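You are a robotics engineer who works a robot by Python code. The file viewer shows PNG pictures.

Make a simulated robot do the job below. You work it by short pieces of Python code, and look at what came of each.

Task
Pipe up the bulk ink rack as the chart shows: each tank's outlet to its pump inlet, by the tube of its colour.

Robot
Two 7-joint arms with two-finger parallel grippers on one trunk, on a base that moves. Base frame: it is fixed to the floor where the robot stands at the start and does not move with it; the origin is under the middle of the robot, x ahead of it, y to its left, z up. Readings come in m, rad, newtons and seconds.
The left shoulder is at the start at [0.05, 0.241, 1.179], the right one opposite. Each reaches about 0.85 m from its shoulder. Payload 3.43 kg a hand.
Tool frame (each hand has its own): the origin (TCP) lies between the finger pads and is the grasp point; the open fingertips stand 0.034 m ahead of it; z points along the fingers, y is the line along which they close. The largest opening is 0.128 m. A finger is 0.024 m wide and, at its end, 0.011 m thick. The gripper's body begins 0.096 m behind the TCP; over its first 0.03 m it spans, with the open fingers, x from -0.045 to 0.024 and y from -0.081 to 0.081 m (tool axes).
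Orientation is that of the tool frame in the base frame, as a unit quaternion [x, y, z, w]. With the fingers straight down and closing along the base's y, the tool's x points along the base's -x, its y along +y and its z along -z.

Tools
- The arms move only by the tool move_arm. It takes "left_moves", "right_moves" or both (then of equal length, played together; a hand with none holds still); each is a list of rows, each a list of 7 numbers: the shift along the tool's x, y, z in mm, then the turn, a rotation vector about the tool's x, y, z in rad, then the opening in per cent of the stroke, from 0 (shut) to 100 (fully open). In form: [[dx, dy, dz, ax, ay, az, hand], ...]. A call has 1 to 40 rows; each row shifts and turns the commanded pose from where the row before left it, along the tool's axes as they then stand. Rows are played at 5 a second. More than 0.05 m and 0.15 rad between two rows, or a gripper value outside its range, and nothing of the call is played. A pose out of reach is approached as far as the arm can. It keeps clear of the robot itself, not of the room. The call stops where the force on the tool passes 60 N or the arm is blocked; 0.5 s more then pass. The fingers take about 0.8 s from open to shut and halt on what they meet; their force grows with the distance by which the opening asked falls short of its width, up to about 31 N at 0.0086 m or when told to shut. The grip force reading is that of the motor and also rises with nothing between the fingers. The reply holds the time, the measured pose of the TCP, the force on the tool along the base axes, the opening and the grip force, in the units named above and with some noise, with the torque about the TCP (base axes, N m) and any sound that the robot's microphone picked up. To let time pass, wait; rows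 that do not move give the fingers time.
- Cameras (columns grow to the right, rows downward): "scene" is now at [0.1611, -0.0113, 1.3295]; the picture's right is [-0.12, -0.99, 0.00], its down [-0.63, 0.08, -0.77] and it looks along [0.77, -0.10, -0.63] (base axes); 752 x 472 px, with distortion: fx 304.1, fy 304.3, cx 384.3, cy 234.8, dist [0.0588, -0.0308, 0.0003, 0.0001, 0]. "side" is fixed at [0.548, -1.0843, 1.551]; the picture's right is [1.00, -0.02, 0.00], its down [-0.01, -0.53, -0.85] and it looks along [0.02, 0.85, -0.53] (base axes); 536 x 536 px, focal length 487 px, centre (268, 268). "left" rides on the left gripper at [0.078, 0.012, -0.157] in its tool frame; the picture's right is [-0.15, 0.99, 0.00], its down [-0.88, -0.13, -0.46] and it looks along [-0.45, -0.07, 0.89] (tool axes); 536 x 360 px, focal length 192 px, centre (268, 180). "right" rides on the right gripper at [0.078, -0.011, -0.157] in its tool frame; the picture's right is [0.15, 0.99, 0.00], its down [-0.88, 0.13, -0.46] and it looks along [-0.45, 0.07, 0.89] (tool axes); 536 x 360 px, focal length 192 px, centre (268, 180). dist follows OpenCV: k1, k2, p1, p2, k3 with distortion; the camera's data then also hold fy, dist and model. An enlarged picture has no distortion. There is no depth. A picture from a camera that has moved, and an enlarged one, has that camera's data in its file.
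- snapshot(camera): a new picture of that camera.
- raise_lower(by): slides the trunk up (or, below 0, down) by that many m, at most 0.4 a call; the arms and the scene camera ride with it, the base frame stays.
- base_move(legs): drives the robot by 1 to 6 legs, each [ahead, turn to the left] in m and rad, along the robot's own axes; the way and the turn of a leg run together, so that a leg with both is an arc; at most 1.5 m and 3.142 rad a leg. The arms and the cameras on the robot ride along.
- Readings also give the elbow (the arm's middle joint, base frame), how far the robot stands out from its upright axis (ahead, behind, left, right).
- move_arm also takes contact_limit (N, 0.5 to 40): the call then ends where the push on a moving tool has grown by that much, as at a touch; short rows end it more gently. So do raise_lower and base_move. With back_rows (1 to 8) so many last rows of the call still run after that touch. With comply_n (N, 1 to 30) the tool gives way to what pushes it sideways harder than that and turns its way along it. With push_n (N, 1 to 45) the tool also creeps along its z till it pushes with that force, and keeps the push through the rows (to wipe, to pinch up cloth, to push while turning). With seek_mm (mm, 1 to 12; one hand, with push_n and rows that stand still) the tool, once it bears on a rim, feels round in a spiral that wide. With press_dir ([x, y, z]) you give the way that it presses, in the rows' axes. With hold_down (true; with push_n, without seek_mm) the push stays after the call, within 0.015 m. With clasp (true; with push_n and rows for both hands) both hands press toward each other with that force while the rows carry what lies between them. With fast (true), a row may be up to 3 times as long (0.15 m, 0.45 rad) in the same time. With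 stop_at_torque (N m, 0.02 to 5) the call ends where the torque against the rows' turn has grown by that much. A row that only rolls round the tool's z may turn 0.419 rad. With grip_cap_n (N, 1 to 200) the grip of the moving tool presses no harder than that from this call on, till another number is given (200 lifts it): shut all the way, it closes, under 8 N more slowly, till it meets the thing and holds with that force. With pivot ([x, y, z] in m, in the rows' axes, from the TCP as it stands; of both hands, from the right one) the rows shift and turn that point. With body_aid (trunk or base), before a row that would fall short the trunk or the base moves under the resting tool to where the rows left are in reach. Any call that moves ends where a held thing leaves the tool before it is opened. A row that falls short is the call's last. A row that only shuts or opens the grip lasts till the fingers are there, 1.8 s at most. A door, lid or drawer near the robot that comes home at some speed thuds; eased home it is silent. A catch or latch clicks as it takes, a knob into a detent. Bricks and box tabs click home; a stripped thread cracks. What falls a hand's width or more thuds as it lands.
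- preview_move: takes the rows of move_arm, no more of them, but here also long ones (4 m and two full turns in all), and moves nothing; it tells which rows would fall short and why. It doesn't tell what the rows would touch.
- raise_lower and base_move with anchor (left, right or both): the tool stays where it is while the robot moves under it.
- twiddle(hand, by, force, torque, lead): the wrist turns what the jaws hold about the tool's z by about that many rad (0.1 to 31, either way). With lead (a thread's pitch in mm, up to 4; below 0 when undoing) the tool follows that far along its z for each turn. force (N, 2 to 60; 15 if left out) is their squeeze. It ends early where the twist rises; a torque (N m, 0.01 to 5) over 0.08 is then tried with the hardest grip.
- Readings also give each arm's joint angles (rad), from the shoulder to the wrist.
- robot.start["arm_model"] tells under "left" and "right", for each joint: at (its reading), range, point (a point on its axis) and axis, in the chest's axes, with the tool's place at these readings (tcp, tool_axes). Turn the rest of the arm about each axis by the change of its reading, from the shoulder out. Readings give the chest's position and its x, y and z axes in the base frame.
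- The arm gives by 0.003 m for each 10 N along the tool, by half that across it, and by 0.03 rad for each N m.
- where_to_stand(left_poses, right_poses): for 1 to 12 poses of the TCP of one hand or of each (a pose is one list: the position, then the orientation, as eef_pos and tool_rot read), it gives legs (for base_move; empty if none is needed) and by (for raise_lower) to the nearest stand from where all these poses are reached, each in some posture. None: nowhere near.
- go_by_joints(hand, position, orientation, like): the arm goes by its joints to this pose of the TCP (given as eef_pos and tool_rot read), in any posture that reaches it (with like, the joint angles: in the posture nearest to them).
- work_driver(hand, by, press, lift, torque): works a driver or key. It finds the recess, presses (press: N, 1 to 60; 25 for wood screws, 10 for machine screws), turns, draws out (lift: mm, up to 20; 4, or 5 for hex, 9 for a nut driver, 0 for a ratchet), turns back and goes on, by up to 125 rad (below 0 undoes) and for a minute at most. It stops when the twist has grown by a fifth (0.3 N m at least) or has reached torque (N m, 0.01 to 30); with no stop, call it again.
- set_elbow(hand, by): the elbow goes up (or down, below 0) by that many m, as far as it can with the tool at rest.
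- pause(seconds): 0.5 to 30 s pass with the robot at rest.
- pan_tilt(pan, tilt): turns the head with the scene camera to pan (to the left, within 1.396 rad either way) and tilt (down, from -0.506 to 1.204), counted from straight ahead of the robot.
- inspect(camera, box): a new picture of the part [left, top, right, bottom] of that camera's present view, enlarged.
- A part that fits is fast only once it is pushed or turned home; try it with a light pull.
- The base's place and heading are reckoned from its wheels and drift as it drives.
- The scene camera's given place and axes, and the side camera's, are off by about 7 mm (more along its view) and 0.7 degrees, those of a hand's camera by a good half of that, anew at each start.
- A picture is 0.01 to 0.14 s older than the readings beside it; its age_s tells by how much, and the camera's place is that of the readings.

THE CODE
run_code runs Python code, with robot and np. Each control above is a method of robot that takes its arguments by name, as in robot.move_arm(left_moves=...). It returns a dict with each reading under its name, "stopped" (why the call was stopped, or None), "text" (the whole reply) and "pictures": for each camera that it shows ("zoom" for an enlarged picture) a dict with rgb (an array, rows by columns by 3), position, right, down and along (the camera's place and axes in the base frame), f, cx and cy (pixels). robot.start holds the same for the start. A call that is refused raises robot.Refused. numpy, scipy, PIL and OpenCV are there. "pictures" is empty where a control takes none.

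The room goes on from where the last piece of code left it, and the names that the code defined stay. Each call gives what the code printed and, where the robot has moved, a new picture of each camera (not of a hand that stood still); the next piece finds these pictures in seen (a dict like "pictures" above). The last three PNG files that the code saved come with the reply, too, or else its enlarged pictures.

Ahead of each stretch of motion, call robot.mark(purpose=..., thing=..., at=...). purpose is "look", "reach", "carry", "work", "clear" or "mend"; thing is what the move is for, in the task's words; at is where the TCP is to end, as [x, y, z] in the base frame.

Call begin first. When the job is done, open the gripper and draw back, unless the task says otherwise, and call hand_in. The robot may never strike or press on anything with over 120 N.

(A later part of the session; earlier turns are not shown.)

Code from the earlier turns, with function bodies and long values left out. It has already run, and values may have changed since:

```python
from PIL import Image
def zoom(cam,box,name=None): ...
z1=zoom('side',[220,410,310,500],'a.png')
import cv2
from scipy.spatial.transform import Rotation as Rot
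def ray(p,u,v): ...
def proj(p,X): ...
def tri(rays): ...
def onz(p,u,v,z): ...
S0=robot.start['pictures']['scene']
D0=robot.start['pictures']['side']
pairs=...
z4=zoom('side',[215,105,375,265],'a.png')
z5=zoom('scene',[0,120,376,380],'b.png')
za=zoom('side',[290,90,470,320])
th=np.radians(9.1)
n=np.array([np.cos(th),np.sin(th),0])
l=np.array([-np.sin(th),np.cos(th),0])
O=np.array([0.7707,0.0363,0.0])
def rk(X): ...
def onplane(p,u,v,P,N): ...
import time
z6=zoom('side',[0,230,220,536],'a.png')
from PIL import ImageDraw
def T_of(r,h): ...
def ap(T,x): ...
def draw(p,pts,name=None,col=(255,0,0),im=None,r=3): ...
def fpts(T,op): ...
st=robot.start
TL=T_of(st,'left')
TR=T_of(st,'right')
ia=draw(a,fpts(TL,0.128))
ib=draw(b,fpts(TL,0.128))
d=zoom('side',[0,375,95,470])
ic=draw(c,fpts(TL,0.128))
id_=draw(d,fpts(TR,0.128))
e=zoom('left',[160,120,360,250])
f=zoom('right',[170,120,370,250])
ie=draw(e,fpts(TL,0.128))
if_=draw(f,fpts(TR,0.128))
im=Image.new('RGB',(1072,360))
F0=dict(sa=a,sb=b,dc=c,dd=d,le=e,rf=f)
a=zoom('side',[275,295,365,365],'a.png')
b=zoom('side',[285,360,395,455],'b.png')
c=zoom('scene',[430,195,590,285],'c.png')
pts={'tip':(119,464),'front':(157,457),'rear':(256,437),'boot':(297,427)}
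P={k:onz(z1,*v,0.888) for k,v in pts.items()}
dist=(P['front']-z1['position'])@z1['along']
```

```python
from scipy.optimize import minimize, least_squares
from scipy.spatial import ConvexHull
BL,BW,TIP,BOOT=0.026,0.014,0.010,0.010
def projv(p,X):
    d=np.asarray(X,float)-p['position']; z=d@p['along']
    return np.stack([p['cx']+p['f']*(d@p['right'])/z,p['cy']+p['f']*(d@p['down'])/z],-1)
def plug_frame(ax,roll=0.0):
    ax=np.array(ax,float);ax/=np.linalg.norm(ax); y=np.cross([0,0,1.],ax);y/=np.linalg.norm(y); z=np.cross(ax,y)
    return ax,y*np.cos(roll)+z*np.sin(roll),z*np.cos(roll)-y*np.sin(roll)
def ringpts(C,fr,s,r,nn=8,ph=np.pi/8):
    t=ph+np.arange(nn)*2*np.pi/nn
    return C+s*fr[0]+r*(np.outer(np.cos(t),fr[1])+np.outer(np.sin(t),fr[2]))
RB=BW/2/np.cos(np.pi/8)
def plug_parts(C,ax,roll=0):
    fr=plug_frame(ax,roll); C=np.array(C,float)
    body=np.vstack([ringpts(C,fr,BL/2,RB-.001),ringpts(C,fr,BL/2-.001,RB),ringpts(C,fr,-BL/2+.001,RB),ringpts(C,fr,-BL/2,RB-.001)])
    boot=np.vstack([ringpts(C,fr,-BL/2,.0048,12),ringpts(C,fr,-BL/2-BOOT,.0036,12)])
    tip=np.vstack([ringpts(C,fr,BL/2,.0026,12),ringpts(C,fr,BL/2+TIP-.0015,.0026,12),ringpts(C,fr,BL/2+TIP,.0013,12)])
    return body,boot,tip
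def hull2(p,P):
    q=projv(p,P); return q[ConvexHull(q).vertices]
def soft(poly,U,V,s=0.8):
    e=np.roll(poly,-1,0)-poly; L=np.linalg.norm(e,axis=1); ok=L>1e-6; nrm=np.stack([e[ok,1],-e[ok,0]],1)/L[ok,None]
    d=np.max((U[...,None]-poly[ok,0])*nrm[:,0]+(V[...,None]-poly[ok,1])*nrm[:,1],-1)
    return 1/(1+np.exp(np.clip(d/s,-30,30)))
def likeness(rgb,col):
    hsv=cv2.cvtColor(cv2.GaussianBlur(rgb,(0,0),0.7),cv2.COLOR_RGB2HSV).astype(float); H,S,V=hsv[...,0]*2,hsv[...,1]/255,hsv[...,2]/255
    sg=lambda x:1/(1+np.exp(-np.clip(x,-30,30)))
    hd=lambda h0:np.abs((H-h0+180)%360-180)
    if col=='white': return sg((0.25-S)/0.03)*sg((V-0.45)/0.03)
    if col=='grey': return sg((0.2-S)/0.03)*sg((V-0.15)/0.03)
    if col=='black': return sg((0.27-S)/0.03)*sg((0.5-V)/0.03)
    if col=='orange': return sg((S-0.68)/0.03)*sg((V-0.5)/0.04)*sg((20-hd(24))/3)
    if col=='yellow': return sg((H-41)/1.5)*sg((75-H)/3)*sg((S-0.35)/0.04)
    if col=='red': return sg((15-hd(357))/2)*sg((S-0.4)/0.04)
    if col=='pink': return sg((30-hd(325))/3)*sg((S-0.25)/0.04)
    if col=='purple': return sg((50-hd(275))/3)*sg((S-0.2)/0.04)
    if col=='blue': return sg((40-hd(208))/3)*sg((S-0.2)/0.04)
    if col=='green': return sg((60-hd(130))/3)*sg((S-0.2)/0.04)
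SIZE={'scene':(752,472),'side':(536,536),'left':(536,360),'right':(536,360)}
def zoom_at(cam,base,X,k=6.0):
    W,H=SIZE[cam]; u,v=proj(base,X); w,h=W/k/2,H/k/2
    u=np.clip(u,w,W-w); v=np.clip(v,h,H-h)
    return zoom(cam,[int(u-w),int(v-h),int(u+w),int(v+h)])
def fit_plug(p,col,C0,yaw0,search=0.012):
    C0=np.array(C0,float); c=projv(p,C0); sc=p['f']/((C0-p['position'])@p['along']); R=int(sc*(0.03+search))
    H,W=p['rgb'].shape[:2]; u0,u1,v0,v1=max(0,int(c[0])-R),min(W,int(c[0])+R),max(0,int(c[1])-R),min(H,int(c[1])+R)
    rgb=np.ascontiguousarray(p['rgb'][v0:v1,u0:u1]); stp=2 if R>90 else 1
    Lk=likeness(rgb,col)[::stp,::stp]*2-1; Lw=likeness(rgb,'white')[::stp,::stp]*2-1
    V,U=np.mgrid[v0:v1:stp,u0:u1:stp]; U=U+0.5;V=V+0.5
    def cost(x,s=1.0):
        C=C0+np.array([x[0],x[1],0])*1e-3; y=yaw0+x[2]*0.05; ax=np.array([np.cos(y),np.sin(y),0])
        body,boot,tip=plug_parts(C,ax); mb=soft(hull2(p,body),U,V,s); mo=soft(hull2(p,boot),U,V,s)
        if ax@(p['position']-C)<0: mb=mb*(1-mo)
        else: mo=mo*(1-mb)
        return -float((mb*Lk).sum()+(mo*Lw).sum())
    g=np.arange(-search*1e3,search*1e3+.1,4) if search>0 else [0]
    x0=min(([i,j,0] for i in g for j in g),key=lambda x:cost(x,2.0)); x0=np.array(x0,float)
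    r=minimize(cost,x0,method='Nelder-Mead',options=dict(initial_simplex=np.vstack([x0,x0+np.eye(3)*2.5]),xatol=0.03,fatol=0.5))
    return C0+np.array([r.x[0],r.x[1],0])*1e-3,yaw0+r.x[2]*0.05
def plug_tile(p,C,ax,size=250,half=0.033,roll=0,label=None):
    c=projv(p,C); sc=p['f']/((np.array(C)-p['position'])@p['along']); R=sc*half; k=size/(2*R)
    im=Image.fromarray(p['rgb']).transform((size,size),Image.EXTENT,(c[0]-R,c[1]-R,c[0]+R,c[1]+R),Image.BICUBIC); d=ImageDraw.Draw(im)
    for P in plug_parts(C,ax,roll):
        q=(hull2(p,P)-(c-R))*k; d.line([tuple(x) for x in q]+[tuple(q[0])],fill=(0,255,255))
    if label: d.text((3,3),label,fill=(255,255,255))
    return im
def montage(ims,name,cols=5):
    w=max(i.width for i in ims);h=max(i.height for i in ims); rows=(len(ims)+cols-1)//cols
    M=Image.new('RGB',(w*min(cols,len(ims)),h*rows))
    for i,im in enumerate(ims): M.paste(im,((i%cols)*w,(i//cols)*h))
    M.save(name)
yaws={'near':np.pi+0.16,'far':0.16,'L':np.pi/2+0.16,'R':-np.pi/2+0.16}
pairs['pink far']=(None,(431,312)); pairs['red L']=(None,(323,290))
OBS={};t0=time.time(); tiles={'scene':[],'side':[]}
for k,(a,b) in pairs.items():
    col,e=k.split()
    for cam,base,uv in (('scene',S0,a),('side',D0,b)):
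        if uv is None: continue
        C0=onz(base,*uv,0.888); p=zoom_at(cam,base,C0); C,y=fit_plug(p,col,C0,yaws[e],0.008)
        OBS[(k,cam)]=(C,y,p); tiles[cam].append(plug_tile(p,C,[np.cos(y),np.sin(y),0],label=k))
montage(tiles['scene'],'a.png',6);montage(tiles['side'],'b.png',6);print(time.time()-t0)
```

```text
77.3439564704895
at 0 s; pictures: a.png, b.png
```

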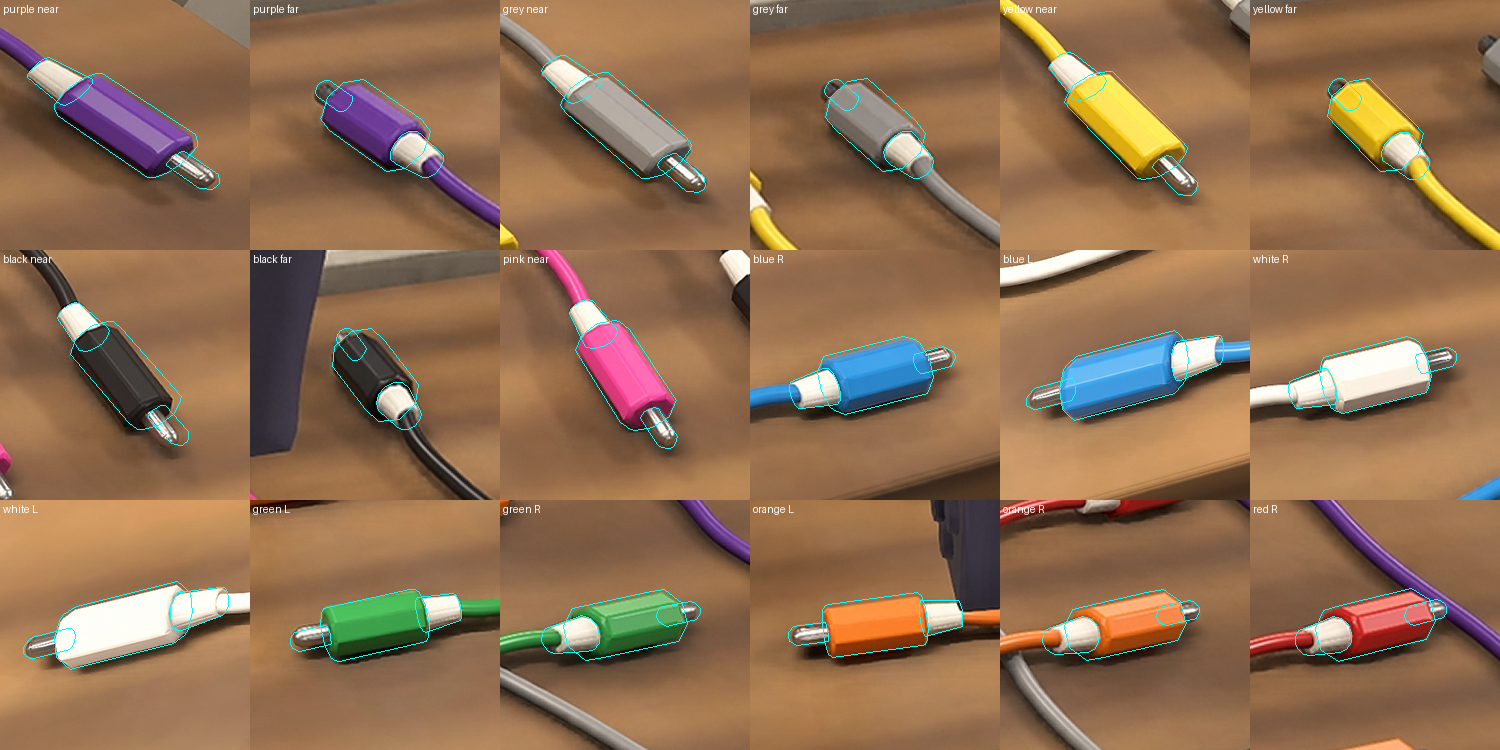

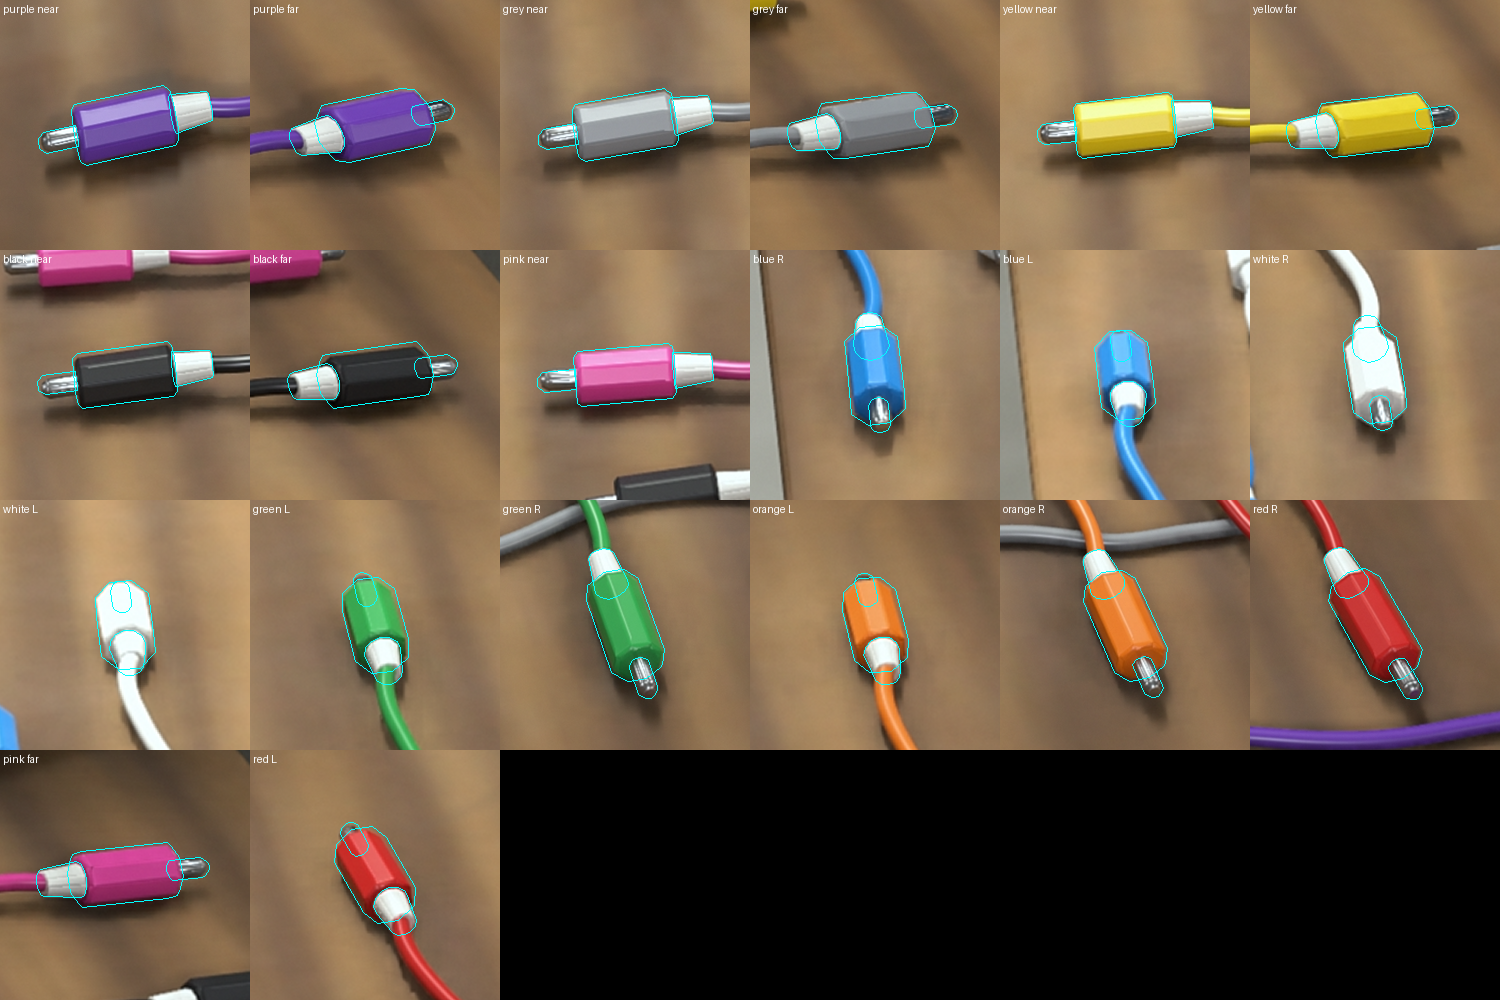

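```python
BW=0.0132; RB=BW/2/np.cos(np.pi/8)
def goldness(rgb):
    f=cv2.GaussianBlur(rgb,(0,0),0.6).astype(float); R,G,B=f[...,0],f[...,1],f[...,2]
    return np.clip(((R+G)/2-B)/(np.maximum(R,B)+25),-0.1,0.55)*(np.abs(G/(R+1)-0.75)<0.22)
def circ(C,nv,r,m=40):
    y=np.cross([0,0,1.],nv);y/=np.linalg.norm(y); z=np.cross(nv,y); t=np.arange(m)*2*np.pi/m
    return np.array(C)+r*(np.outer(np.cos(t),y)+np.outer(np.sin(t),z))
from scipy.ndimage import map_coordinates
RO,RI=0.009,0.0062
def fit_ring(p,C,nv,search=0.015):
    g=goldness(p['rgb']); c=projv(p,C); sc=p['f']/((np.array(C)-p['position'])@p['along'])
    pos=np.vstack([projv(p,circ(C,nv,r)) for r in (RI+.0006,(RO+RI)/2,RO-.0006)]); neg=np.vstack([projv(p,circ(C,nv,r)) for r in (RI-.0012,RO+.0012,RO+.002)])
    f=lambda d:map_coordinates(g,(pos+d-0.5)[:,::-1].T,order=1,mode='nearest').mean()-map_coordinates(g,(neg+d-0.5)[:,::-1].T,order=1,mode='nearest').mean()
    gr=np.arange(-search,search+1e-6,0.001)*sc
    d0=np.array(max(([i,j] for i in gr for j in gr),key=lambda d:f(np.array(d))))
    r=minimize(lambda d:-f(d),d0,method='Nelder-Mead',options=dict(initial_simplex=np.vstack([d0,d0+np.eye(2)*sc*0.0006]),xatol=0.03,fatol=1e-5))
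    return c+r.x,-r.fun
def ring_tile(p,C,nv,uv,size=200,half=0.016,label=''):
    c=projv(p,C); sc=p['f']/((np.array(C)-p['position'])@p['along']); R=sc*half;k=size/(2*R)
    im=Image.fromarray(p['rgb']).transform((size,size),Image.EXTENT,(uv[0]-R,uv[1]-R,uv[0]+R,uv[1]+R),Image.BICUBIC); d=ImageDraw.Draw(im)
    for r in (RO,RI,0.0026):
        q=(projv(p,circ(C,nv,r))-c+R)*k
        for x in q[::2]: d.point(tuple(x),fill=(0,255,255))
    d.text((2,2),label,fill=(255,255,255)); return im
def sock0(kind,i): return O+n*(0.049 if kind=='out' else 0)+l*(7-i)*0.055+np.array([0,0,1.031 if kind=='out' else 0.931])
SOBS={};ts=[]
for cam,base,idx in (('scene',S0,(7,8,9)),('side',D0,(1,3,5,7,8,9,10))):
    for kind in('in','out'):
        for i in idx:
            C=sock0(kind,i); p=zoom_at(cam,base,C); uv,s=fit_ring(p,C,n,0.009); SOBS[(kind,i,cam)]=(uv,p); ts.append(ring_tile(p,C,n,uv,label=f'{cam} {kind}{i} {s:.2f}'))
montage(ts,'a.png',7)
```

```text
at 0 s; pictures: a.png
```

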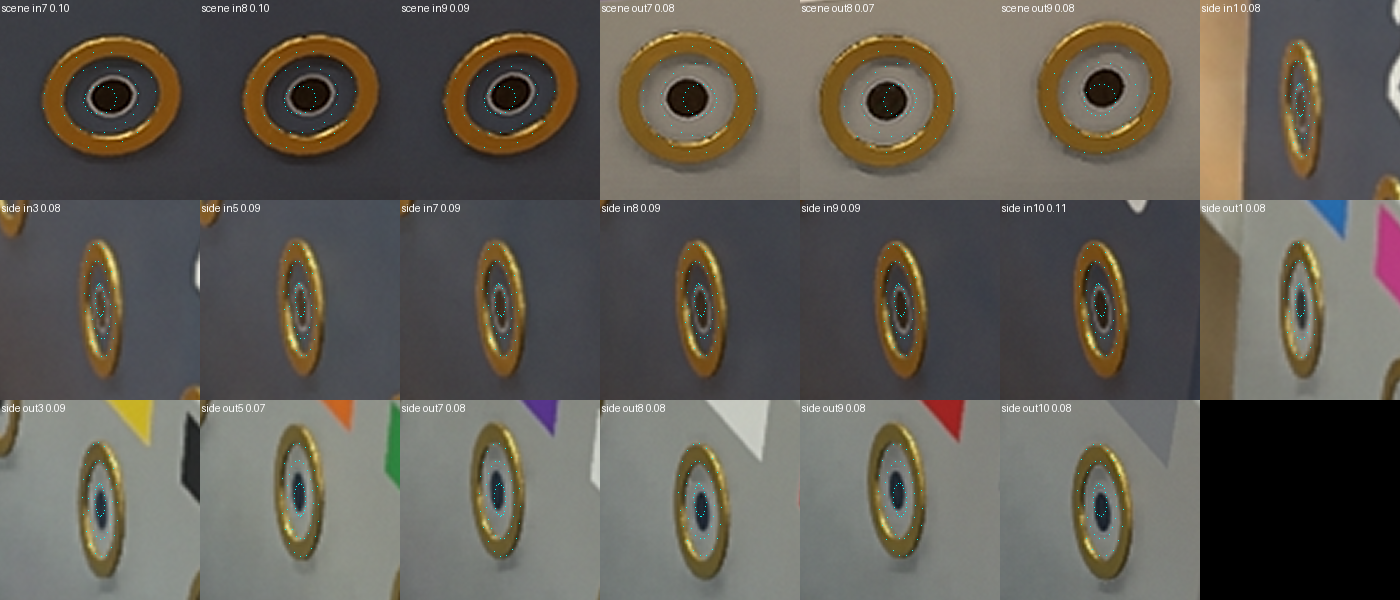

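```python
RO,RI=0.011,0.0078
ts=[]
for (kind,i,cam),(uv,p) in list(SOBS.items()):
    C=sock0(kind,i); uv,s=fit_ring(p,C,n,0.009); SOBS[(kind,i,cam)]=(uv,p); ts.append(ring_tile(p,C,n,uv,label=f'{cam} {kind}{i} {s:.2f}'))
montage(ts,'a.png',7)
# hand-camera finger views, larger
ims=[]
for cam,boxes in (('left',[[165,150,255,210],[300,135,390,195]]),('right',[[165,135,255,195],[290,150,380,210]])):
    for j,bx in enumerate(boxes):
        p=zoom(cam,bx); F0[cam+str(j)]=p; ims.append(draw(p,fpts(TL if cam=='left' else TR,0.128),r=4))
montage(ims,'b.png',2)
for k in ['blue L','white L','green L','orange L','white R']:
    C0,y0,_=OBS[(k,'scene')]; base=robot.start['pictures']['left']; p=zoom_at('left',base,C0); C,y=fit_plug(p,k.split()[0],C0,y0,0.016); OBS[(k,'left')]=(C,y,p)
montage([plug_tile(OBS[(k,'left')][2],OBS[(k,'left')][0],[np.cos(OBS[(k,'left')][1]),np.sin(OBS[(k,'left')][1]),0]) for k in ['blue L','white L','green L','orange L','white R']],'c.png')
```

```text
at 0 s; pictures: a.png, b.png, c.png
```

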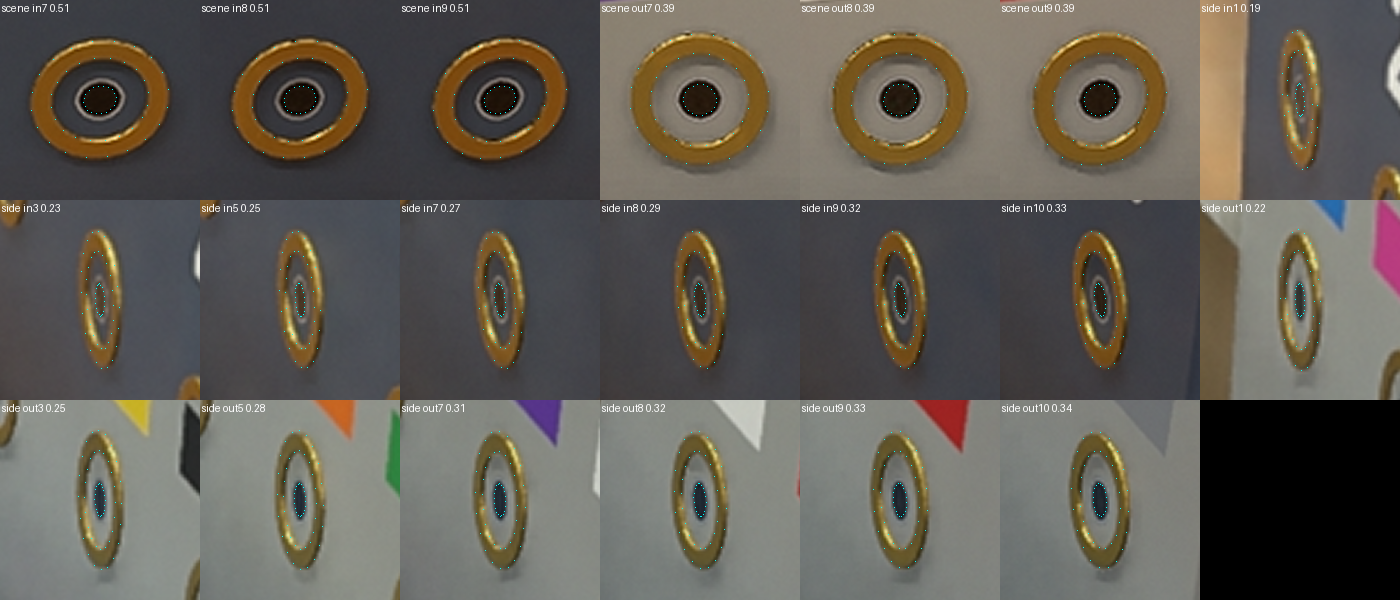

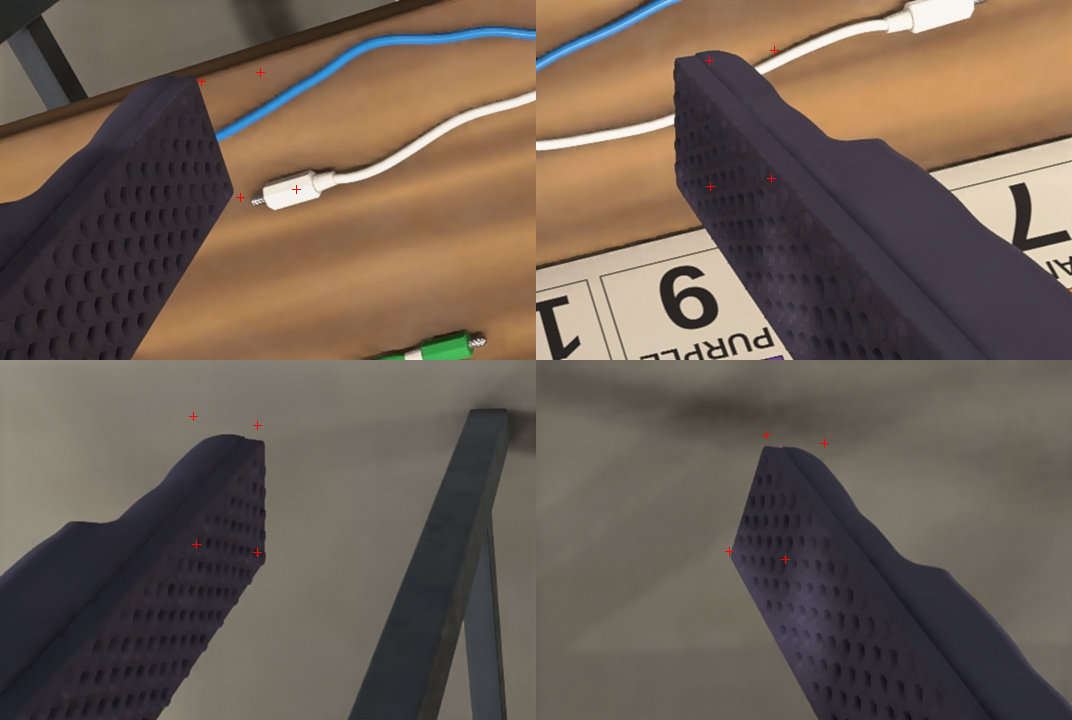

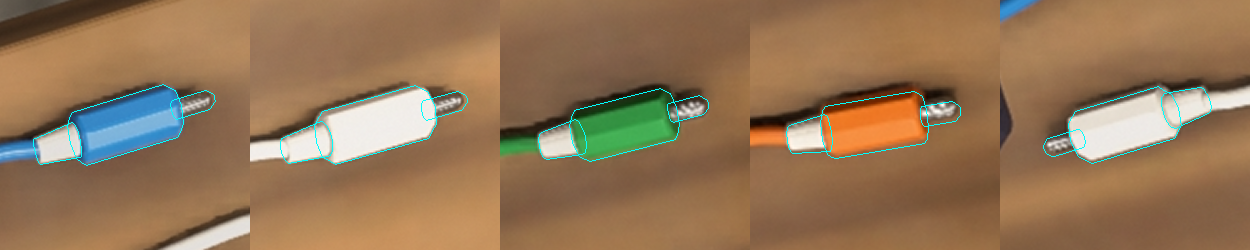

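```python
def axes(p):
    R=np.stack([p['right'],p['down'],p['along']],1); U,_,Vt=np.linalg.svd(R); return U@Vt
def fixcam(p,e):
    q=dict(p); R=axes(p); q['position']=p['position']+R@e[:3]; R2=R@Rot.from_rotvec(e[3:]).as_matrix()
    q['right'],q['down'],q['along']=R2[:,0],R2[:,1],R2[:,2]; return q
FW=0.0116
fing=[('scene',F0['sa'],ap(TL,[FW,.064,.034]),(366,398),3),('scene',F0['sa'],ap(TL,[-FW,.064,.034]),(464,231),3),('scene',F0['sb'],ap(TL,[FW,-.064,.034]),(330,374),3),('scene',F0['sb'],ap(TL,[-FW,-.064,.034]),(296,226),6),
('side',F0['dc'],ap(TL,[FW,.064,.034]),(313,382),1.5),('side',F0['dc'],ap(TL,[-FW,.064,.034]),(369,381),1.5),('side',F0['dd'],ap(TR,[FW,.064,.034]),(396,69),2),('side',F0['dd'],ap(TR,[-FW,.064,.034]),(478,68),2),
('left',F0['left0'],ap(TL,[FW,-.064,.034]),(196,77),2),('left',F0['left0'],ap(TL,[-FW,-.064,.034]),(233,191),2),('left',F0['left1'],ap(TL,[FW,.064,.034]),(140,59),2),('left',F0['left1'],ap(TL,[-FW,.064,.034]),(141,184),2),
('right',F0['right0'],ap(TR,[FW,-.064,.034]),(264,80),2),('right',F0['right0'],ap(TR,[-FW,-.064,.034]),(265,201),2),('right',F0['right1'],ap(TR,[FW,.064,.034]),(229,87),2),('right',F0['right1'],ap(TR,[-FW,.064,.034]),(194,194),2)]
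cams=['scene','side','left','right']; keys=list(pairs)
def sockX(rp,kind,i):
    ox,oy,t,pitch,zi,zo,dep=rp; nn=np.array([np.cos(t),np.sin(t),0]); ll=np.array([-np.sin(t),np.cos(t),0])
    return np.array([ox,oy,zo if kind=='out' else zi])+nn*(dep if kind=='out' else 0)+ll*(7-i)*pitch
def unpack(x): return {c:x[6*i:6*i+6] for i,c in enumerate(cams)},x[24:31],x[31],x[32:].reshape(-1,2)
def res(x,show=False):
    E,rp,zp,XY=unpack(x); r=[]
    for c in cams:
        s=1 if c in('scene','side') else 0.6
        r+=list(E[c][:3]/np.array([.005,.005,.008])/s)+list(E[c][3:]/(0.009*s))
    for c,p,X,uv,s in fing:
        d=projv(fixcam(p,E[c]),X)-uv; r+=list(d/s)
        if show: print('f',c,d.round(1))
    for (k,c),(C,y,p) in OBS.items():
        d=projv(fixcam(p,E[c]),[*XY[keys.index(k)],zp])-projv(p,C); r+=list(d/1.5)
        if show: print(k,c,d.round(1),end='; ')
    for (kind,i,c),(uv,p) in SOBS.items():
        d=projv(fixcam(p,E[c]),sockX(rp,kind,i))-uv; r+=list(d/0.7)
        if show: print(kind,i,c,d.round(1),end='; ')
    return np.array(r)
x0=np.r_[np.zeros(24),O[0],O[1],th,0.055,0.931,1.031,0.05,0.888,np.concatenate([OBS[(k,'side')][0][:2] for k in keys])]
sol=least_squares(res,x0,x_scale=0.001,loss='soft_l1'); res(sol.x,True)
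E,RP,ZP,XY=unpack(sol.x); cov=np.linalg.inv(sol.jac.T@sol.jac); sd=np.sqrt(np.diag(cov))
print(); print(E); print(RP,np.degrees(RP[2]),ZP); print(sd[24:32])
```

```text
f scene [ 0.3 -1.9]
f scene [ 3.  -0.1]
f scene [-5.1  0.3]
f scene [-4.   5.1]
f side [-2.2 -1. ]
f side [-1.3 -0.7]
f side [0.9 1. ]
f side [-0.7  0.4]
f left [-0.3 -1.6]
f left [2.6 1.9]
f left [-1.2 -1.6]
f left [0.1 1.4]
f right [0.7 0. ]
f right [-0.7 -0.6]
f right [-0.4 -1.3]
f right [0.3 2.7]
purple near scene [-1.2 -0.1]; purple near side [-0.7  0.8]; purple far scene [-0.2  0.8]; purple far side [0.1 0. ]; grey near scene [0.2 0.6]; grey near side [ 0.5 -0.2]; grey far scene [-0.3  0.4]; grey far side [0.  0.2]; yellow near scene [ 0.4 -0.4]; yellow near side [-0.1 -0.5]; yellow far scene [ 0.3 -0. ]; yellow far side [ 0.1 -0.3]; black near scene [-0.9  2.2]; black near side [0.7 3.8]; black far scene [-0.7  1. ]; black far side [0.2 0.8]; pink near scene [ 0.6 -0.5]; pink near side [-0.2 -1.7]; blue R scene [0.5 0.1]; blue R side [ 0.3 -1.3]; blue L scene [0.4 0.5]; blue L side [ 1.3 -0.3]; white R scene [-0.4  0.6]; white R side [0.8 1.3]; white L scene [0.2 0.6]; white L side [ 1.7 -0.2]; green L scene [ 0.1 -1. ]; green L side [-1.2 -0.9]; green R scene [ 0.3 -0.6]; green R side [-0.1 -0.3]; orange L scene [0.2 0.4]; orange L side [ 0.3 -1.3]; orange R scene [ 0.9 -0.2]; orange R side [ 0.2 -0.8]; red R scene [ 0.5 -0.3]; red R side [ 0.1 -0.4]; pink far side [-0.  0.]; red L side [-0.  0.]; blue L left [ 0.5 -0.1]; white L left [0.1 0. ]; green L left [-0.2  0.4]; orange L left [-0.4  0. ]; white R left [-0.1 -0.3]; in 7 scene [-0.1  0.3]; in 8 scene [-0.   0.1]; in 9 scene [-0.2  0.1]; out 7 scene [-0.1 -0.5]; out 8 scene [ 0.1 -0.4]; out 9 scene [ 0.1 -0.3]; in 1 side [ 0.  -0.1]; in 3 side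 [ 0.  -0.1]; in 5 side [ 0.  -0.2]; in 7 side [-0.1 -0. ]; in 8 side [-0. -0.]; in 9 side [ 0.2 -0.1]; in 10 side [ 0. -0.]; out 1 side [-0.   0.3]; out 3 side [-0.   0.1]; out 5 side [-0.1  0.2]; out 7 side [0.  0.1]; out 8 side [-0.1  0.3]; out 9 side [-0.1  0.2]; out 10 side [-0.   0.1]; 
{'scene': array([-0.0069,  0.0024,  0.0028,  0.0079, -0.0037, -0.0073]), 'side': array([ 0.0038,  0.0024, -0.0016,  0.0022, -0.0026,  0.0053]), 'left': array([ 0.0079, -0.001 ,  0.0087, -0.0009,  0.0029,  0.0016]), 'right': array([-0.0005, -0.0015, -0.0022,  0.0001, -0.0004,  0.0033])}
[0.7748 0.0447 0.162  0.0561 0.9283 1.0284 0.0503] 9.283267805159548 0.8860282854992368
[0.0009 0.0006 0.0017 0.0001 0.0006 0.0006 0.0002 0.0006]
at 0 s; pictures: none, as the robot has not moved
```

```python
E0={k:v.copy() for k,v in E.items()}
PITCH=0.056; ZIN,ZOUT,DEP=RP[4],RP[5],0.0502; ZT=ZP-BW/2
def T2(x,y,t):
    T=np.eye(4); T[:2,:2]=[[np.cos(t),-np.sin(t)],[np.sin(t),np.cos(t)]]; T[:2,3]=x,y; return T
inv=np.linalg.inv
TW=T2(*RP[:3])      # rack frame in the true world (side camera)
TO=TW.copy()        # rack frame in the odometry frame
def sock(kind,i): return np.array([DEP if kind=='out' else 0,(7-i)*PITCH,ZOUT if kind=='out' else ZIN])
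def camR(p,cam):
    q=fixcam(p,E[cam]); Ti=inv(TW if cam=='side' else TO); q['position']=ap(Ti,q['position'])
    for k in('right','down','along'): q[k]=Ti[:3,:3]@q[k]
    return q
PL={}
for k in keys:
    Cs=[];ys=[]
    for c in('scene','side'):
        if (k,c) in OBS:
            C,y,p=OBS[(k,c)]; q=camR(p,c); C0=ap(inv(TW),[*XY[keys.index(k)],ZP]); C,y=fit_plug(q,k.split()[0],C0,y-RP[2],0); Cs.append(C);ys.append(y)
    PL[k]=(np.mean(Cs,0),np.mean(ys)); print(k,PL[k][0],np.degrees(ys).round(1))
AM=robot.start['arm_model']
def rotm(a,t):
    K=np.array([[0,-a[2],a[1]],[a[2],0,-a[0]],[-a[1],a[0],0]]); return np.eye(3)+np.sin(t)*K+(1-np.cos(t))*K@K
ARM={}
for h in('left','right'):
    m=AM[h]; ax=np.array(m['axis']); ax/=np.linalg.norm(ax,axis=1)[:,None]; Ta=np.array(m['tool_axes']).T; U,_,Vt=np.linalg.svd(Ta)
    ARM[h]=dict(at=np.array(m['at']),rng=np.array(m['range']),pt=np.array(m['point']),ax=ax,tcp=np.array(m['tcp']),R=U@Vt)
def fk(h,q):
    m=ARM[h]; R=np.eye(3);t=np.zeros(3); P=[];A=[]
    for i in range(7):
        P.append(R@m['pt'][i]+t); A.append(R@m['ax'][i]); Ri=rotm(m['ax'][i],q[i]-m['at'][i]); t=t+R@(m['pt'][i]-Ri@m['pt'][i]); R=R@Ri
    T=np.eye(4);T[:3,:3]=R@m['R'];T[:3,3]=R@m['tcp']+t
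    return T,np.array(P),np.array(A)
def ik(h,T,q0,it=60,mid=0.02):
    m=ARM[h]; q=np.array(q0,float); lo,hi=m['rng'][:,0]+0.02,m['rng'][:,1]-0.02; c=(lo+hi)/2; w=(hi-lo)/2
    for k in range(it):
        Tq,P,A=fk(h,q); e=np.r_[T[:3,3]-Tq[:3,3],0.25*Rot.from_matrix(T[:3,:3]@Tq[:3,:3].T).as_rotvec()]
        J=np.vstack([np.cross(A,Tq[:3,3]-P).T,0.25*A.T]); Jp=J.T@inv(J@J.T+2e-4*np.eye(6))
        dq=Jp@e+(np.eye(7)-Jp@J)@(-((q-c)/w)**5*mid*10 if k<it-8 else np.zeros(7))
        dq*=min(1,0.3/(np.abs(dq).max()+1e-9)); q=np.clip(q+dq,lo,hi)
    Tq,P,A=fk(h,q); err=np.linalg.norm(T[:3,3]-Tq[:3,3])+0.25*Rot.from_matrix(T[:3,:3]@Tq[:3,:3].T).magnitude()
    return q,err,P
for h in ARM:
    T,P,A=fk(h,st[h+'_joint angles']); print(T[:3,3],P[3],np.linalg.norm(P[3]-P[1]),np.linalg.norm(P[5]-P[3]))
    for e4 in (0.035,0.3,0.5,0.7,0.9,2.0,2.5):
        q=ARM[h]['at'].copy();q[3]=e4;P=fk(h,q)[1];print(e4,round(np.linalg.norm(P[5]-P[1]),3),end=' | ')
    print()
print(ap(inv(TW),[0,0,0]))
```

```text
purple near [-0.3444 -0.6311  0.886 ] [182.6 183.4]
purple far [ 0.1009 -0.607   0.886 ] [2.9 2.8]
grey near [-0.3376 -0.5195  0.886 ] [180.2 182.3]
grey far [ 0.1077 -0.5105  0.886 ] [-0.1 -0.2]
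yellow near [-0.3515 -0.4498  0.886 ] [177.  178.5]
yellow far [ 0.095  -0.4557  0.886 ] [-1.3 -1.5]
black near [-0.3264 -0.323   0.886 ] [179.  180.5]
black far [ 0.1195 -0.3327  0.886 ] [-1.8  0.3]
pink near [-0.3314 -0.2718  0.886 ] [175.  177.6]
blue R [-0.3729 -0.2022  0.886 ] [-90.5 -90.2]
blue L [-0.3725  0.2439  0.886 ] [90.2 90.4]
white R [-0.3329 -0.1348  0.886 ] [-90.1 -90.1]
white L [-0.3332  0.3107  0.886 ] [89.7 89.4]
green L [-0.2196 -0.0974  0.886 ] [90.8 88.4]
green R [-0.2155 -0.5434  0.886 ] [-90.1 -89.5]
orange L [-0.158  -0.0914  0.886 ] [86.  85.2]
orange R [-0.1571 -0.5387  0.886 ] [-88.4 -88.6]
red R [-0.1027 -0.5916  0.886 ] [-86.8 -86.4]
pink far [ 0.1152 -0.2789  0.886 ] [-2.2]
red L [-0.101  -0.1483  0.886 ] [92.8]
[0.3027 0.035  0.0609] [0.3036 0.3065 0.1671] 0.31060909510814777 0.3007055209485601
0.035 0.611 | 0.3 0.609 | 0.5 0.601 | 0.7 0.587 | 0.9 0.567 | 2.0 0.363 | 2.5 0.231 | 
[ 0.2478 -0.5673 -0.1783] [ 0.3294 -0.2864  0.128 ] 0.31062573952035405 0.30056902696753485
0.035 0.61 | 0.3 0.609 | 0.5 0.601 | 0.7 0.587 | 0.9 0.567 | 2.0 0.363 | 2.5 0.231 | 
[-0.7718  0.0808  0.    ]
at 0 s; pictures: none, as the robot has not moved
```

```python
TILT=np.radians(22); ZH=np.array([0,0,1.])
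def Rgrasp(yaw,tilt=TILT,lean=0.0):
    u=np.array([np.cos(yaw),np.sin(yaw),0]); z=u*np.sin(tilt)-ZH*np.cos(tilt); x=-(u*np.cos(tilt)+ZH*np.sin(tilt))
    return rotm(u,lean)@np.stack([x,np.cross(z,x),z],1)
def mk(R,t):
    T=np.eye(4);T[:3,:3]=R;T[:3,3]=t;return T
def Tgrasp(C,yaw,tilt=TILT,gap=0.001):
    u=np.array([np.cos(yaw),np.sin(yaw),0]); R=Rgrasp(yaw,tilt); Ee=np.array(C)-0.002*u; Ee[2]=ZT+gap+0.012*np.sin(tilt)
    return mk(R,Ee-0.034*R[:,2])
_T=Tgrasp([0,0,ZP],0); PC_NOM=ap(inv(_T),[0,0,ZP]); AX_NOM=_T[:3,:3].T@[1,0,0]; print(PC_NOM,AX_NOM)
def Tplug(C,yaw=0,lean=0.0):   # lean>0: wrist to the right
    R=Rgrasp(yaw,TILT,lean); return mk(R,np.array(C)-R@PC_NOM)
def Tins(kind,i,back=0,lean=0): return Tplug(sock(kind,i)-[BL/2+back,0,0],0,lean)
CH=dict(blue=(1,3),pink=(2,1),yellow=(3,5),black=(4,2),orange=(5,7),green=(6,4),purple=(7,9),white=(8,6),red=(9,10),grey=(10,8))
def Tchest(a,b,hd,z=1.229): T=T2(a,b,hd);T[2,3]=z;return T
def wd(h,T,stand):
    w=ap(inv(Tchest(*stand)),ap(T,[0,0,-0.236])); return np.linalg.norm(w-[0.05,0.241 if h=='left' else -0.241,0])
def assign(col):
    o,i=CH[col]; return {'left':('out',o),'right':('in',i)} if o<i else {'left':('in',i),'right':('out',o)}
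import matplotlib; matplotlib.use('Agg'); import matplotlib.pyplot as plt
B=np.arange(-0.55,0.25,0.02); HD=np.radians(np.arange(-60,61,5)); fig,axs=plt.subplots(2,5,figsize=(20,9))
for axx,col in zip(axs.flat,CH):
    As=assign(col); ins=np.array([[max(wd(h,Tins(*As[h],0,np.radians(-15 if h=='left' else 15)),(-0.6,b,hd)) for h in As) for b in B] for hd in HD])
    axx.contourf(B,np.degrees(HD),ins,[0,0.55,0.58],colors=['#88f','#ccf'])
    for ends,c in ([(('L','R'),'r')] if col+' L' in PL else [(('near','far'),'r'),(('far','near'),'g')]):
        pk=np.array([[max(wd(h,Tgrasp(*PL[col+' '+e]),(-0.6,b,hd)) for h,e in zip(('left','right'),ends)) for b in B] for hd in HD])
        axx.contour(B,np.degrees(HD),pk,[0.55,0.58],colors=c,linestyles=['-','--'])
    axx.set_title(col);axx.grid()
plt.tight_layout();plt.savefig('a.png',dpi=75)
```

```text
[-0.0023  0.      0.0337] [-0.9272  0.      0.3746]
Traceback (most recent call last):
  File "code14", line 21, in <module>
    import matplotlib; matplotlib.use('Agg'); import matplotlib.pyplot as plt
    ^^^^^^^^^^^^^^^^^
ModuleNotFoundError: No module named 'matplotlib'
at 0 s; pictures: none, as the robot has not moved
```

```python
TILT=np.radians(18)
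def Rgrasp(yaw,tilt=None,lean=0.0):
    tilt=TILT if tilt is None else tilt
    u=np.array([np.cos(yaw),np.sin(yaw),0]); z=u*np.sin(tilt)-ZH*np.cos(tilt); x=-(u*np.cos(tilt)+ZH*np.sin(tilt))
    return rotm(u,lean)@np.stack([x,np.cross(z,x),z],1)
def Tgrasp(C,yaw,tilt=None,gap=0.0007):
    tilt=TILT if tilt is None else tilt
    u=np.array([np.cos(yaw),np.sin(yaw),0]); R=Rgrasp(yaw,tilt); Ee=np.array(C)-0.0025*u; Ee[2]=ZT+gap+0.012*np.sin(tilt)
    return mk(R,Ee-0.034*R[:,2])
_T=Tgrasp([0,0,ZP],0); PC_NOM=ap(inv(_T),[0,0,ZP]); AX_NOM=_T[:3,:3].T@[1,0,0]; print(PC_NOM,AX_NOM)
B=np.arange(-0.55,0.251,0.025); HD=np.radians(np.arange(50,-61,-10)); A0=-0.585
for col in CH:
    As=assign(col); print(col,As,' b from -0.55 to 0.25 step .025')
    for hd in HD:
        s=''.join('#' if (d:=max(wd(h,Tins(*As[h],0,np.radians(-18 if h=='left' else 18)),(A0,b,hd)) for h in As))<0.56 else '+' if d<0.585 else '.' for b in B)
        for ends in ([('L','R')] if col+' L' in PL else [('near','far'),('far','near')]):
            s+='  '+''.join('#' if (d:=max(wd(h,Tgrasp(*PL[col+' '+e]),(A0,b,hd)) for h,e in zip(('left','right'),ends)))<0.56 else '+' if d<0.585 else '.' for b in B)
        print('%4d'%round(np.degrees(hd)),s)
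    print('     '+('  '.join(['  -.5 -.4 -.3 -.2 -.1  0  .1  .2 ']*3)))
```

```text
.............  .+#####+++.......................
 -20 ...............................++  .................................  ..+########++....................
 -30 .................................  .................................  ...++#########++.................
 -40 .................................  .................................  ....++###########++..............
 -50 .................................  .................................  .....+++############+............
 -60 .................................  .................................  .......+++############+..........
       -.5 -.4 -.3 -.2 -.1  0  .1  .2     -.5 -.4 -.3 -.2 -.1  0  .1  .2     -.5 -.4 -.3 -.2 -.1  0  .1  .2 
orange {'left': ('out', 5), 'right': ('in', 7)}  b from -0.55 to 0.25 step .025
  50 .................................  .....++++++......................
  40 .................................  +###########+++..................
  30 .................................  ################++...............
  20 ................+++++++++........  ##################++.............
  10 ...........++##############+++...  ####################++...........
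   0 ..............+################++  ######################++.........
 -10 ................++###############  ########################+........
 -20 ...................++############  ++########################+......
 -30 .......................++++++++++  ..+++##################++........
 -40 .................................  .....++++########++++............
 -50 .................................  ............+....................
 -60 .................................  .................................
       -.5 -.4 -.3 -.2 -.1  0  .1  .2     -.5 -.4 -.3 -.2 -.1  0  .1  .2     -.5 -.4 -.3 -.2 -.1  0  .1  .2 
green {'left': ('in', 4), 'right': ('out', 6)}  b from -0.55 to 0.25 step .025
  50 .................................  ###############+++...............
  40 .................................  #################++..............
  30 .................++++++++++++....  ###################++............
  20 .............++###############+++  #####################+...........
  10 ................+################  ######################++.........
   0 ..................++#############  ########################+........
 -10 ......................++#########  #########################+.......
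 -20 ...........................++++++  ###########################+.....
 -30 .................................  ###########################+.....
 -40 .................................  ++#####################++........
 -50 .................................  ..+++##############+++...........
 -60 .................................  ....++++++#+++++++...............
       -.5 -.4 -.3 -.2 -.1  0  .1  .2     -.5 -.4 -.3 -.2 -.1  0  .1  .2     -.5 -.4 -.3 -.2 -.1  0  .1  .2 
purple {'left': ('out', 7), 'right': ('in', 9)}  b from -0.55 to 0.25 step .025
  50 .................................  #++..............................  .................................
  40 .................................  ##++.............................  .................................
  30 .................................  ###++............................  .................................
  20 ...........++++++++++............  ####++...........................  .................................
  10 .......++##############+++.......  ######+..........................  .................................
   0 .........++################++....  .++++##+.........................  .................................
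 -10 ...........++#################++.  .................................  .................................
 -20 ..............+++###############+  .................................  #++..............................
 -30 ..................++++++++++++...  .................................  ####++...........................
 -40 .................................  .................................  #######+.........................
 -50 .................................  .................................  #########++......................
 -60 .................................  .................................  ############+....................
       -.5 -.4 -.3 -.2 -.1  0  .1  .2     -.5 -.4 -.3 -.2 -.1  0  .1  .2     -.5 -.4 -.3 -.2 -.1  0  .1  .2 
white {'left': ('in', 6), 'right': ('out', 8)}  b from -0.55 to 0.25 step .025
  50 .................................  .......++########################
  40 .................................  .....+###########################
  30 .............+++++++++++.........  .....+###########################
  20 .........+################++.....  ......+##########################
  10 ...........++################++..  .......++########################
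   0 ..............++################+  .........+#######################
 -10 .................+++#############  .........++######################
 -20 ......................++++++++++.  ..........+######################
 -30 .................................  ...........+#####################
 -40 .................................  ...........++####################
 -50 .................................  ............+####################
 -60 .................................  ............+####################
       -.5 -.4 -.3 -.2 -.1  0  .1  .2     -.5 -.4 -.3 -.2 -.1  0  .1  .2     -.5 -.4 -.3 -.2 -.1  0  .1  .2 
red {'left': ('out', 9), 'right': ('in', 10)}  b from -0.55 to 0.25 step .025
  50 .................................  .................................
  40 .................................  .................................
  30 .................................  +++++++++........................
  20 .......+++++++++.................  ###########++....................
  10 .....+#############++............  ##############++.................
   0 .......+###############+.........  #################++..............
 -10 .........++###############+......  ###################++............
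 -20 ............+++#############++...  .+++################+++..........
 -30 ................++++++++++++.....  .....+++++++++++++...............
 -40 .................................  .................................
 -50 .................................  .................................
 -60 .................................  .................................
       -.5 -.4 -.3 -.2 -.1  0  .1  .2     -.5 -.4 -.3 -.2 -.1  0  .1  .2     -.5 -.4 -.3 -.2 -.1  0  .1  .2 
grey {'left': ('in', 8), 'right': ('out', 10)}  b from -0.55 to 0.25 step .025
  50 .................................  #####++..........................  .................................
  40 .................................  ######++.........................  .................................
  30 ........++++++++++++.............  #######++........................  .................................
  20 ....++###############+++.........  #########+.......................  .................................
  10 .......+#################++......  .++#######+......................  .................................
   0 .........++#################+....  .....+++++++.....................  .................................
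 -10 .............++###############+..  .................................  #++..............................
 -20 ..................+++++++++......  .................................  #####++..........................
 -30 .................................  .................................  ########++.......................
 -40 .................................  .................................  ###########+.....................
 -50 .................................  .................................  #############++..................
 -60 .................................  .................................  ###############++................
       -.5 -.4 -.3 -.2 -.1  0  .1  .2     -.5 -.4 -.3 -.2 -.1  0  .1  .2     -.5 -.4 -.3 -.2 -.1  0  .1  .2
at 0 s; pictures: none, as the robot has not moved
```

```python
HD=np.radians(np.arange(30,-51,-10))
for col in ['blue','pink','yellow','black']:
    As=assign(col); print(col,As)
    for hd in HD:
        s=''.join('#' if (d:=max(wd(h,Tins(*As[h],0,np.radians(-18 if h=='left' else 18)),(A0,b,hd)) for h in As))<0.56 else '+' if d<0.585 else '.' for b in B)
        for ends in ([('L','R')] if col+' L' in PL else [('near','far'),('far','near')]):
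            s+='  '+''.join('#' if (d:=max(wd(h,Tgrasp(*PL[col+' '+e]),(A0,b,hd)) for h,e in zip(('left','right'),ends)))<0.56 else '+' if d<0.585 else '.' for b in B)
        print('%4d'%round(np.degrees(hd)),s)
    print('     '+('  '.join(['  -.5 -.4 -.3 -.2 -.1  0  .1  .2 ']*3)))
print(PC_NOM,AX_NOM,ZT)
```

```text
blue {'left': ('out', 1), 'right': ('in', 3)}
  30 .................................  ..+##############################
  20 .........................++++++++  ...+#############################
  10 ....................++###########  ....+############################
   0 .......................+#########  .....+###########################
 -10 .........................++######  ......+##########################
 -20 ............................++###  .......+#########################
 -30 ................................+  .......+#########################
 -40 .................................  ........+########################
 -50 .................................  ........+########################
       -.5 -.4 -.3 -.2 -.1  0  .1  .2     -.5 -.4 -.3 -.2 -.1  0  .1  .2     -.5 -.4 -.3 -.2 -.1  0  .1  .2 
pink {'left': ('in', 1), 'right': ('out', 2)}
  30 ........................+++++++++  ....++###########+...............  .................................
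  20 ......................++#########  .......++#########+..............  .................................
  10 .........................+#######  ...........++######++............  .................................
   0 ...........................++####  ................++++++...........  .++++++..........................
 -10 ...............................++  .................................  ..++#####+++.....................
 -20 .................................  .................................  ....+#########++.................
 -30 .................................  .................................  .....+###########++..............
 -40 .................................  .................................  ......++############+............
 -50 .................................  .................................  .......++#############++.........
       -.5 -.4 -.3 -.2 -.1  0  .1  .2     -.5 -.4 -.3 -.2 -.1  0  .1  .2     -.5 -.4 -.3 -.2 -.1  0  .1  .2 
yellow {'left': ('out', 3), 'right': ('in', 5)}
  30 .................................  ##########++.....................  .................................
  20 ....................++++++++++...  +###########+....................  .................................
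  10 ................++##############+  ..++#########+...................  .................................
   0 ..................++#############  ......++++####+..................  +++..............................
 -10 ....................++###########  .................................  ####+++..........................
 -20 .......................+++#######  .................................  ########++.......................
 -30 ...........................++++++  .................................  ###########+.....................
 -40 .................................  .................................  #############++..................
 -50 .................................  .................................  +###############+................
       -.5 -.4 -.3 -.2 -.1  0  .1  .2     -.5 -.4 -.3 -.2 -.1  0  .1  .2     -.5 -.4 -.3 -.2 -.1  0  .1  .2 
black {'left': ('in', 2), 'right': ('out', 4)}
  30 ......................+++++++++++  ..++###########+.................  .................................
  20 ..................+##############  .....++#########+................  .................................
  10 ....................++###########  .........+++#####++..............  .................................
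   0 .......................++########  ...............+++++.............  ++++.............................
 -10 ..........................+++####  .................................  .+#####+++.......................
 -20 ...............................++  .................................  ..+########++....................
 -30 .................................  .................................  ...++#########++.................
 -40 .................................  .................................  ....++###########++..............
 -50 .................................  .................................  .....+++############+............
       -.5 -.4 -.3 -.2 -.1  0  .1  .2     -.5 -.4 -.3 -.2 -.1  0  .1  .2     -.5 -.4 -.3 -.2 -.1  0  .1  .2 
[-0.0031  0.      0.0327] [-0.9511  0.      0.309 ] 0.8794282854992368
at 0 s; pictures: none, as the robot has not moved
```

```python
c5=camR(z5,'scene'); c4=camR(z4,'side'); cD=camR(D0,'side'); cL=camR(robot.start['pictures']['left'],'left'); cS=camR(S0,'scene'); ca=camR(za,'side')
CHT={}
for k,(a,b) in {'TR':((585,24),(298,191)),'TL':((15,73),(204,41)),'BR':((638,343),(104,516)),'BL':((132,440),(56,305))}.items():
    CHT[k],e=tri([ray(c5,*a),ray(c4,*b)]); print(k,CHT[k],np.round(e,4))
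print('foot back',onz(c4,334,498,ZT+.002),'strut',onz(c4,301,450,ZT+.003),onz(c4,137,461,ZT+.003),'strut top',onplane(c4,250,280,onz(c4,301,450,ZT+.003),np.array([0,1.,0])))
print('table left edge',onz(c4,0,289,ZT),onz(c4,314,266,ZT),onz(cD,187,193,ZT),onz(cL,457,81,ZT),onz(cL,453,180,ZT))
print('near edge',onz(cD,222,535,ZT),onz(cS,728,285,ZT),onz(cS,535,157,ZT))
print('rack R',onz(ca,249,490,ZT),onz(ca,405,473,ZT),'bracket',onz(ca,318,497,ZT),onz(ca,342,494,ZT),'rack L',onplane(ca,104,263,[0,0,0],np.array([1.,0,0])))
Re=onz(ca,249,490,ZT)
for nm,uv in {'back top':(460,200),'cap top front':(343,207),'tank bottom front':(330,313),'up top front':(321,327),'base top front':(258,405)}.items(): print(nm,onplane(ca,*uv,Re+[0,0.01*('tank' in nm or 'cap' in nm),0],np.array([0,1.,0])))
zoom('side',[270,135,330,195],'a.png'); zoom('side',[0,260,130,420],'b.png'); zoom('right',[0,150,536,360],'c.png');
```

```text
TR [-0.1088  0.0401  1.1424] [0.0003 0.0003]
TL [-0.0969  0.455   1.144 ] [0.001 0.001]
BR [-0.26    0.0423  0.881 ] [0. 0.]
BL [-0.2488  0.4589  0.887 ] [0. 0.]
foot back [-0.0712  0.0342  0.8814] strut [-0.078   0.1179  0.8824] [-0.2196  0.1255  0.8824] strut top [-0.1257  0.1179  1.0423]
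table left edge [-0.2998  0.53    0.8794] [0.0396 0.5274 0.8794] [-0.3975  0.5338  0.8794] [-0.4018  0.5257  0.8794] [-0.1174  0.5478  0.8794]
near edge [-0.4003 -0.6938  0.8794] [-0.4045 -0.6935  0.8794] [ 0.183  -0.7055  0.8794]
rack R [ 0.0046 -0.2011  0.8794] [ 0.1736 -0.2029  0.8794] bracket [ 0.0681 -0.2256  0.8794] [ 0.0939 -0.2254  0.8794] rack L [0.     0.3628 0.8824]
back top [ 0.1708 -0.2011  1.1761]
cap top front [ 0.0638 -0.1911  1.1738]
tank bottom front [ 0.0676 -0.1911  1.0681]
up top front [ 0.0554 -0.2011  1.0596]
base top front [ 0.0025 -0.2011  0.9803]
at 0 s; pictures: a.png, b.png, c.png
```

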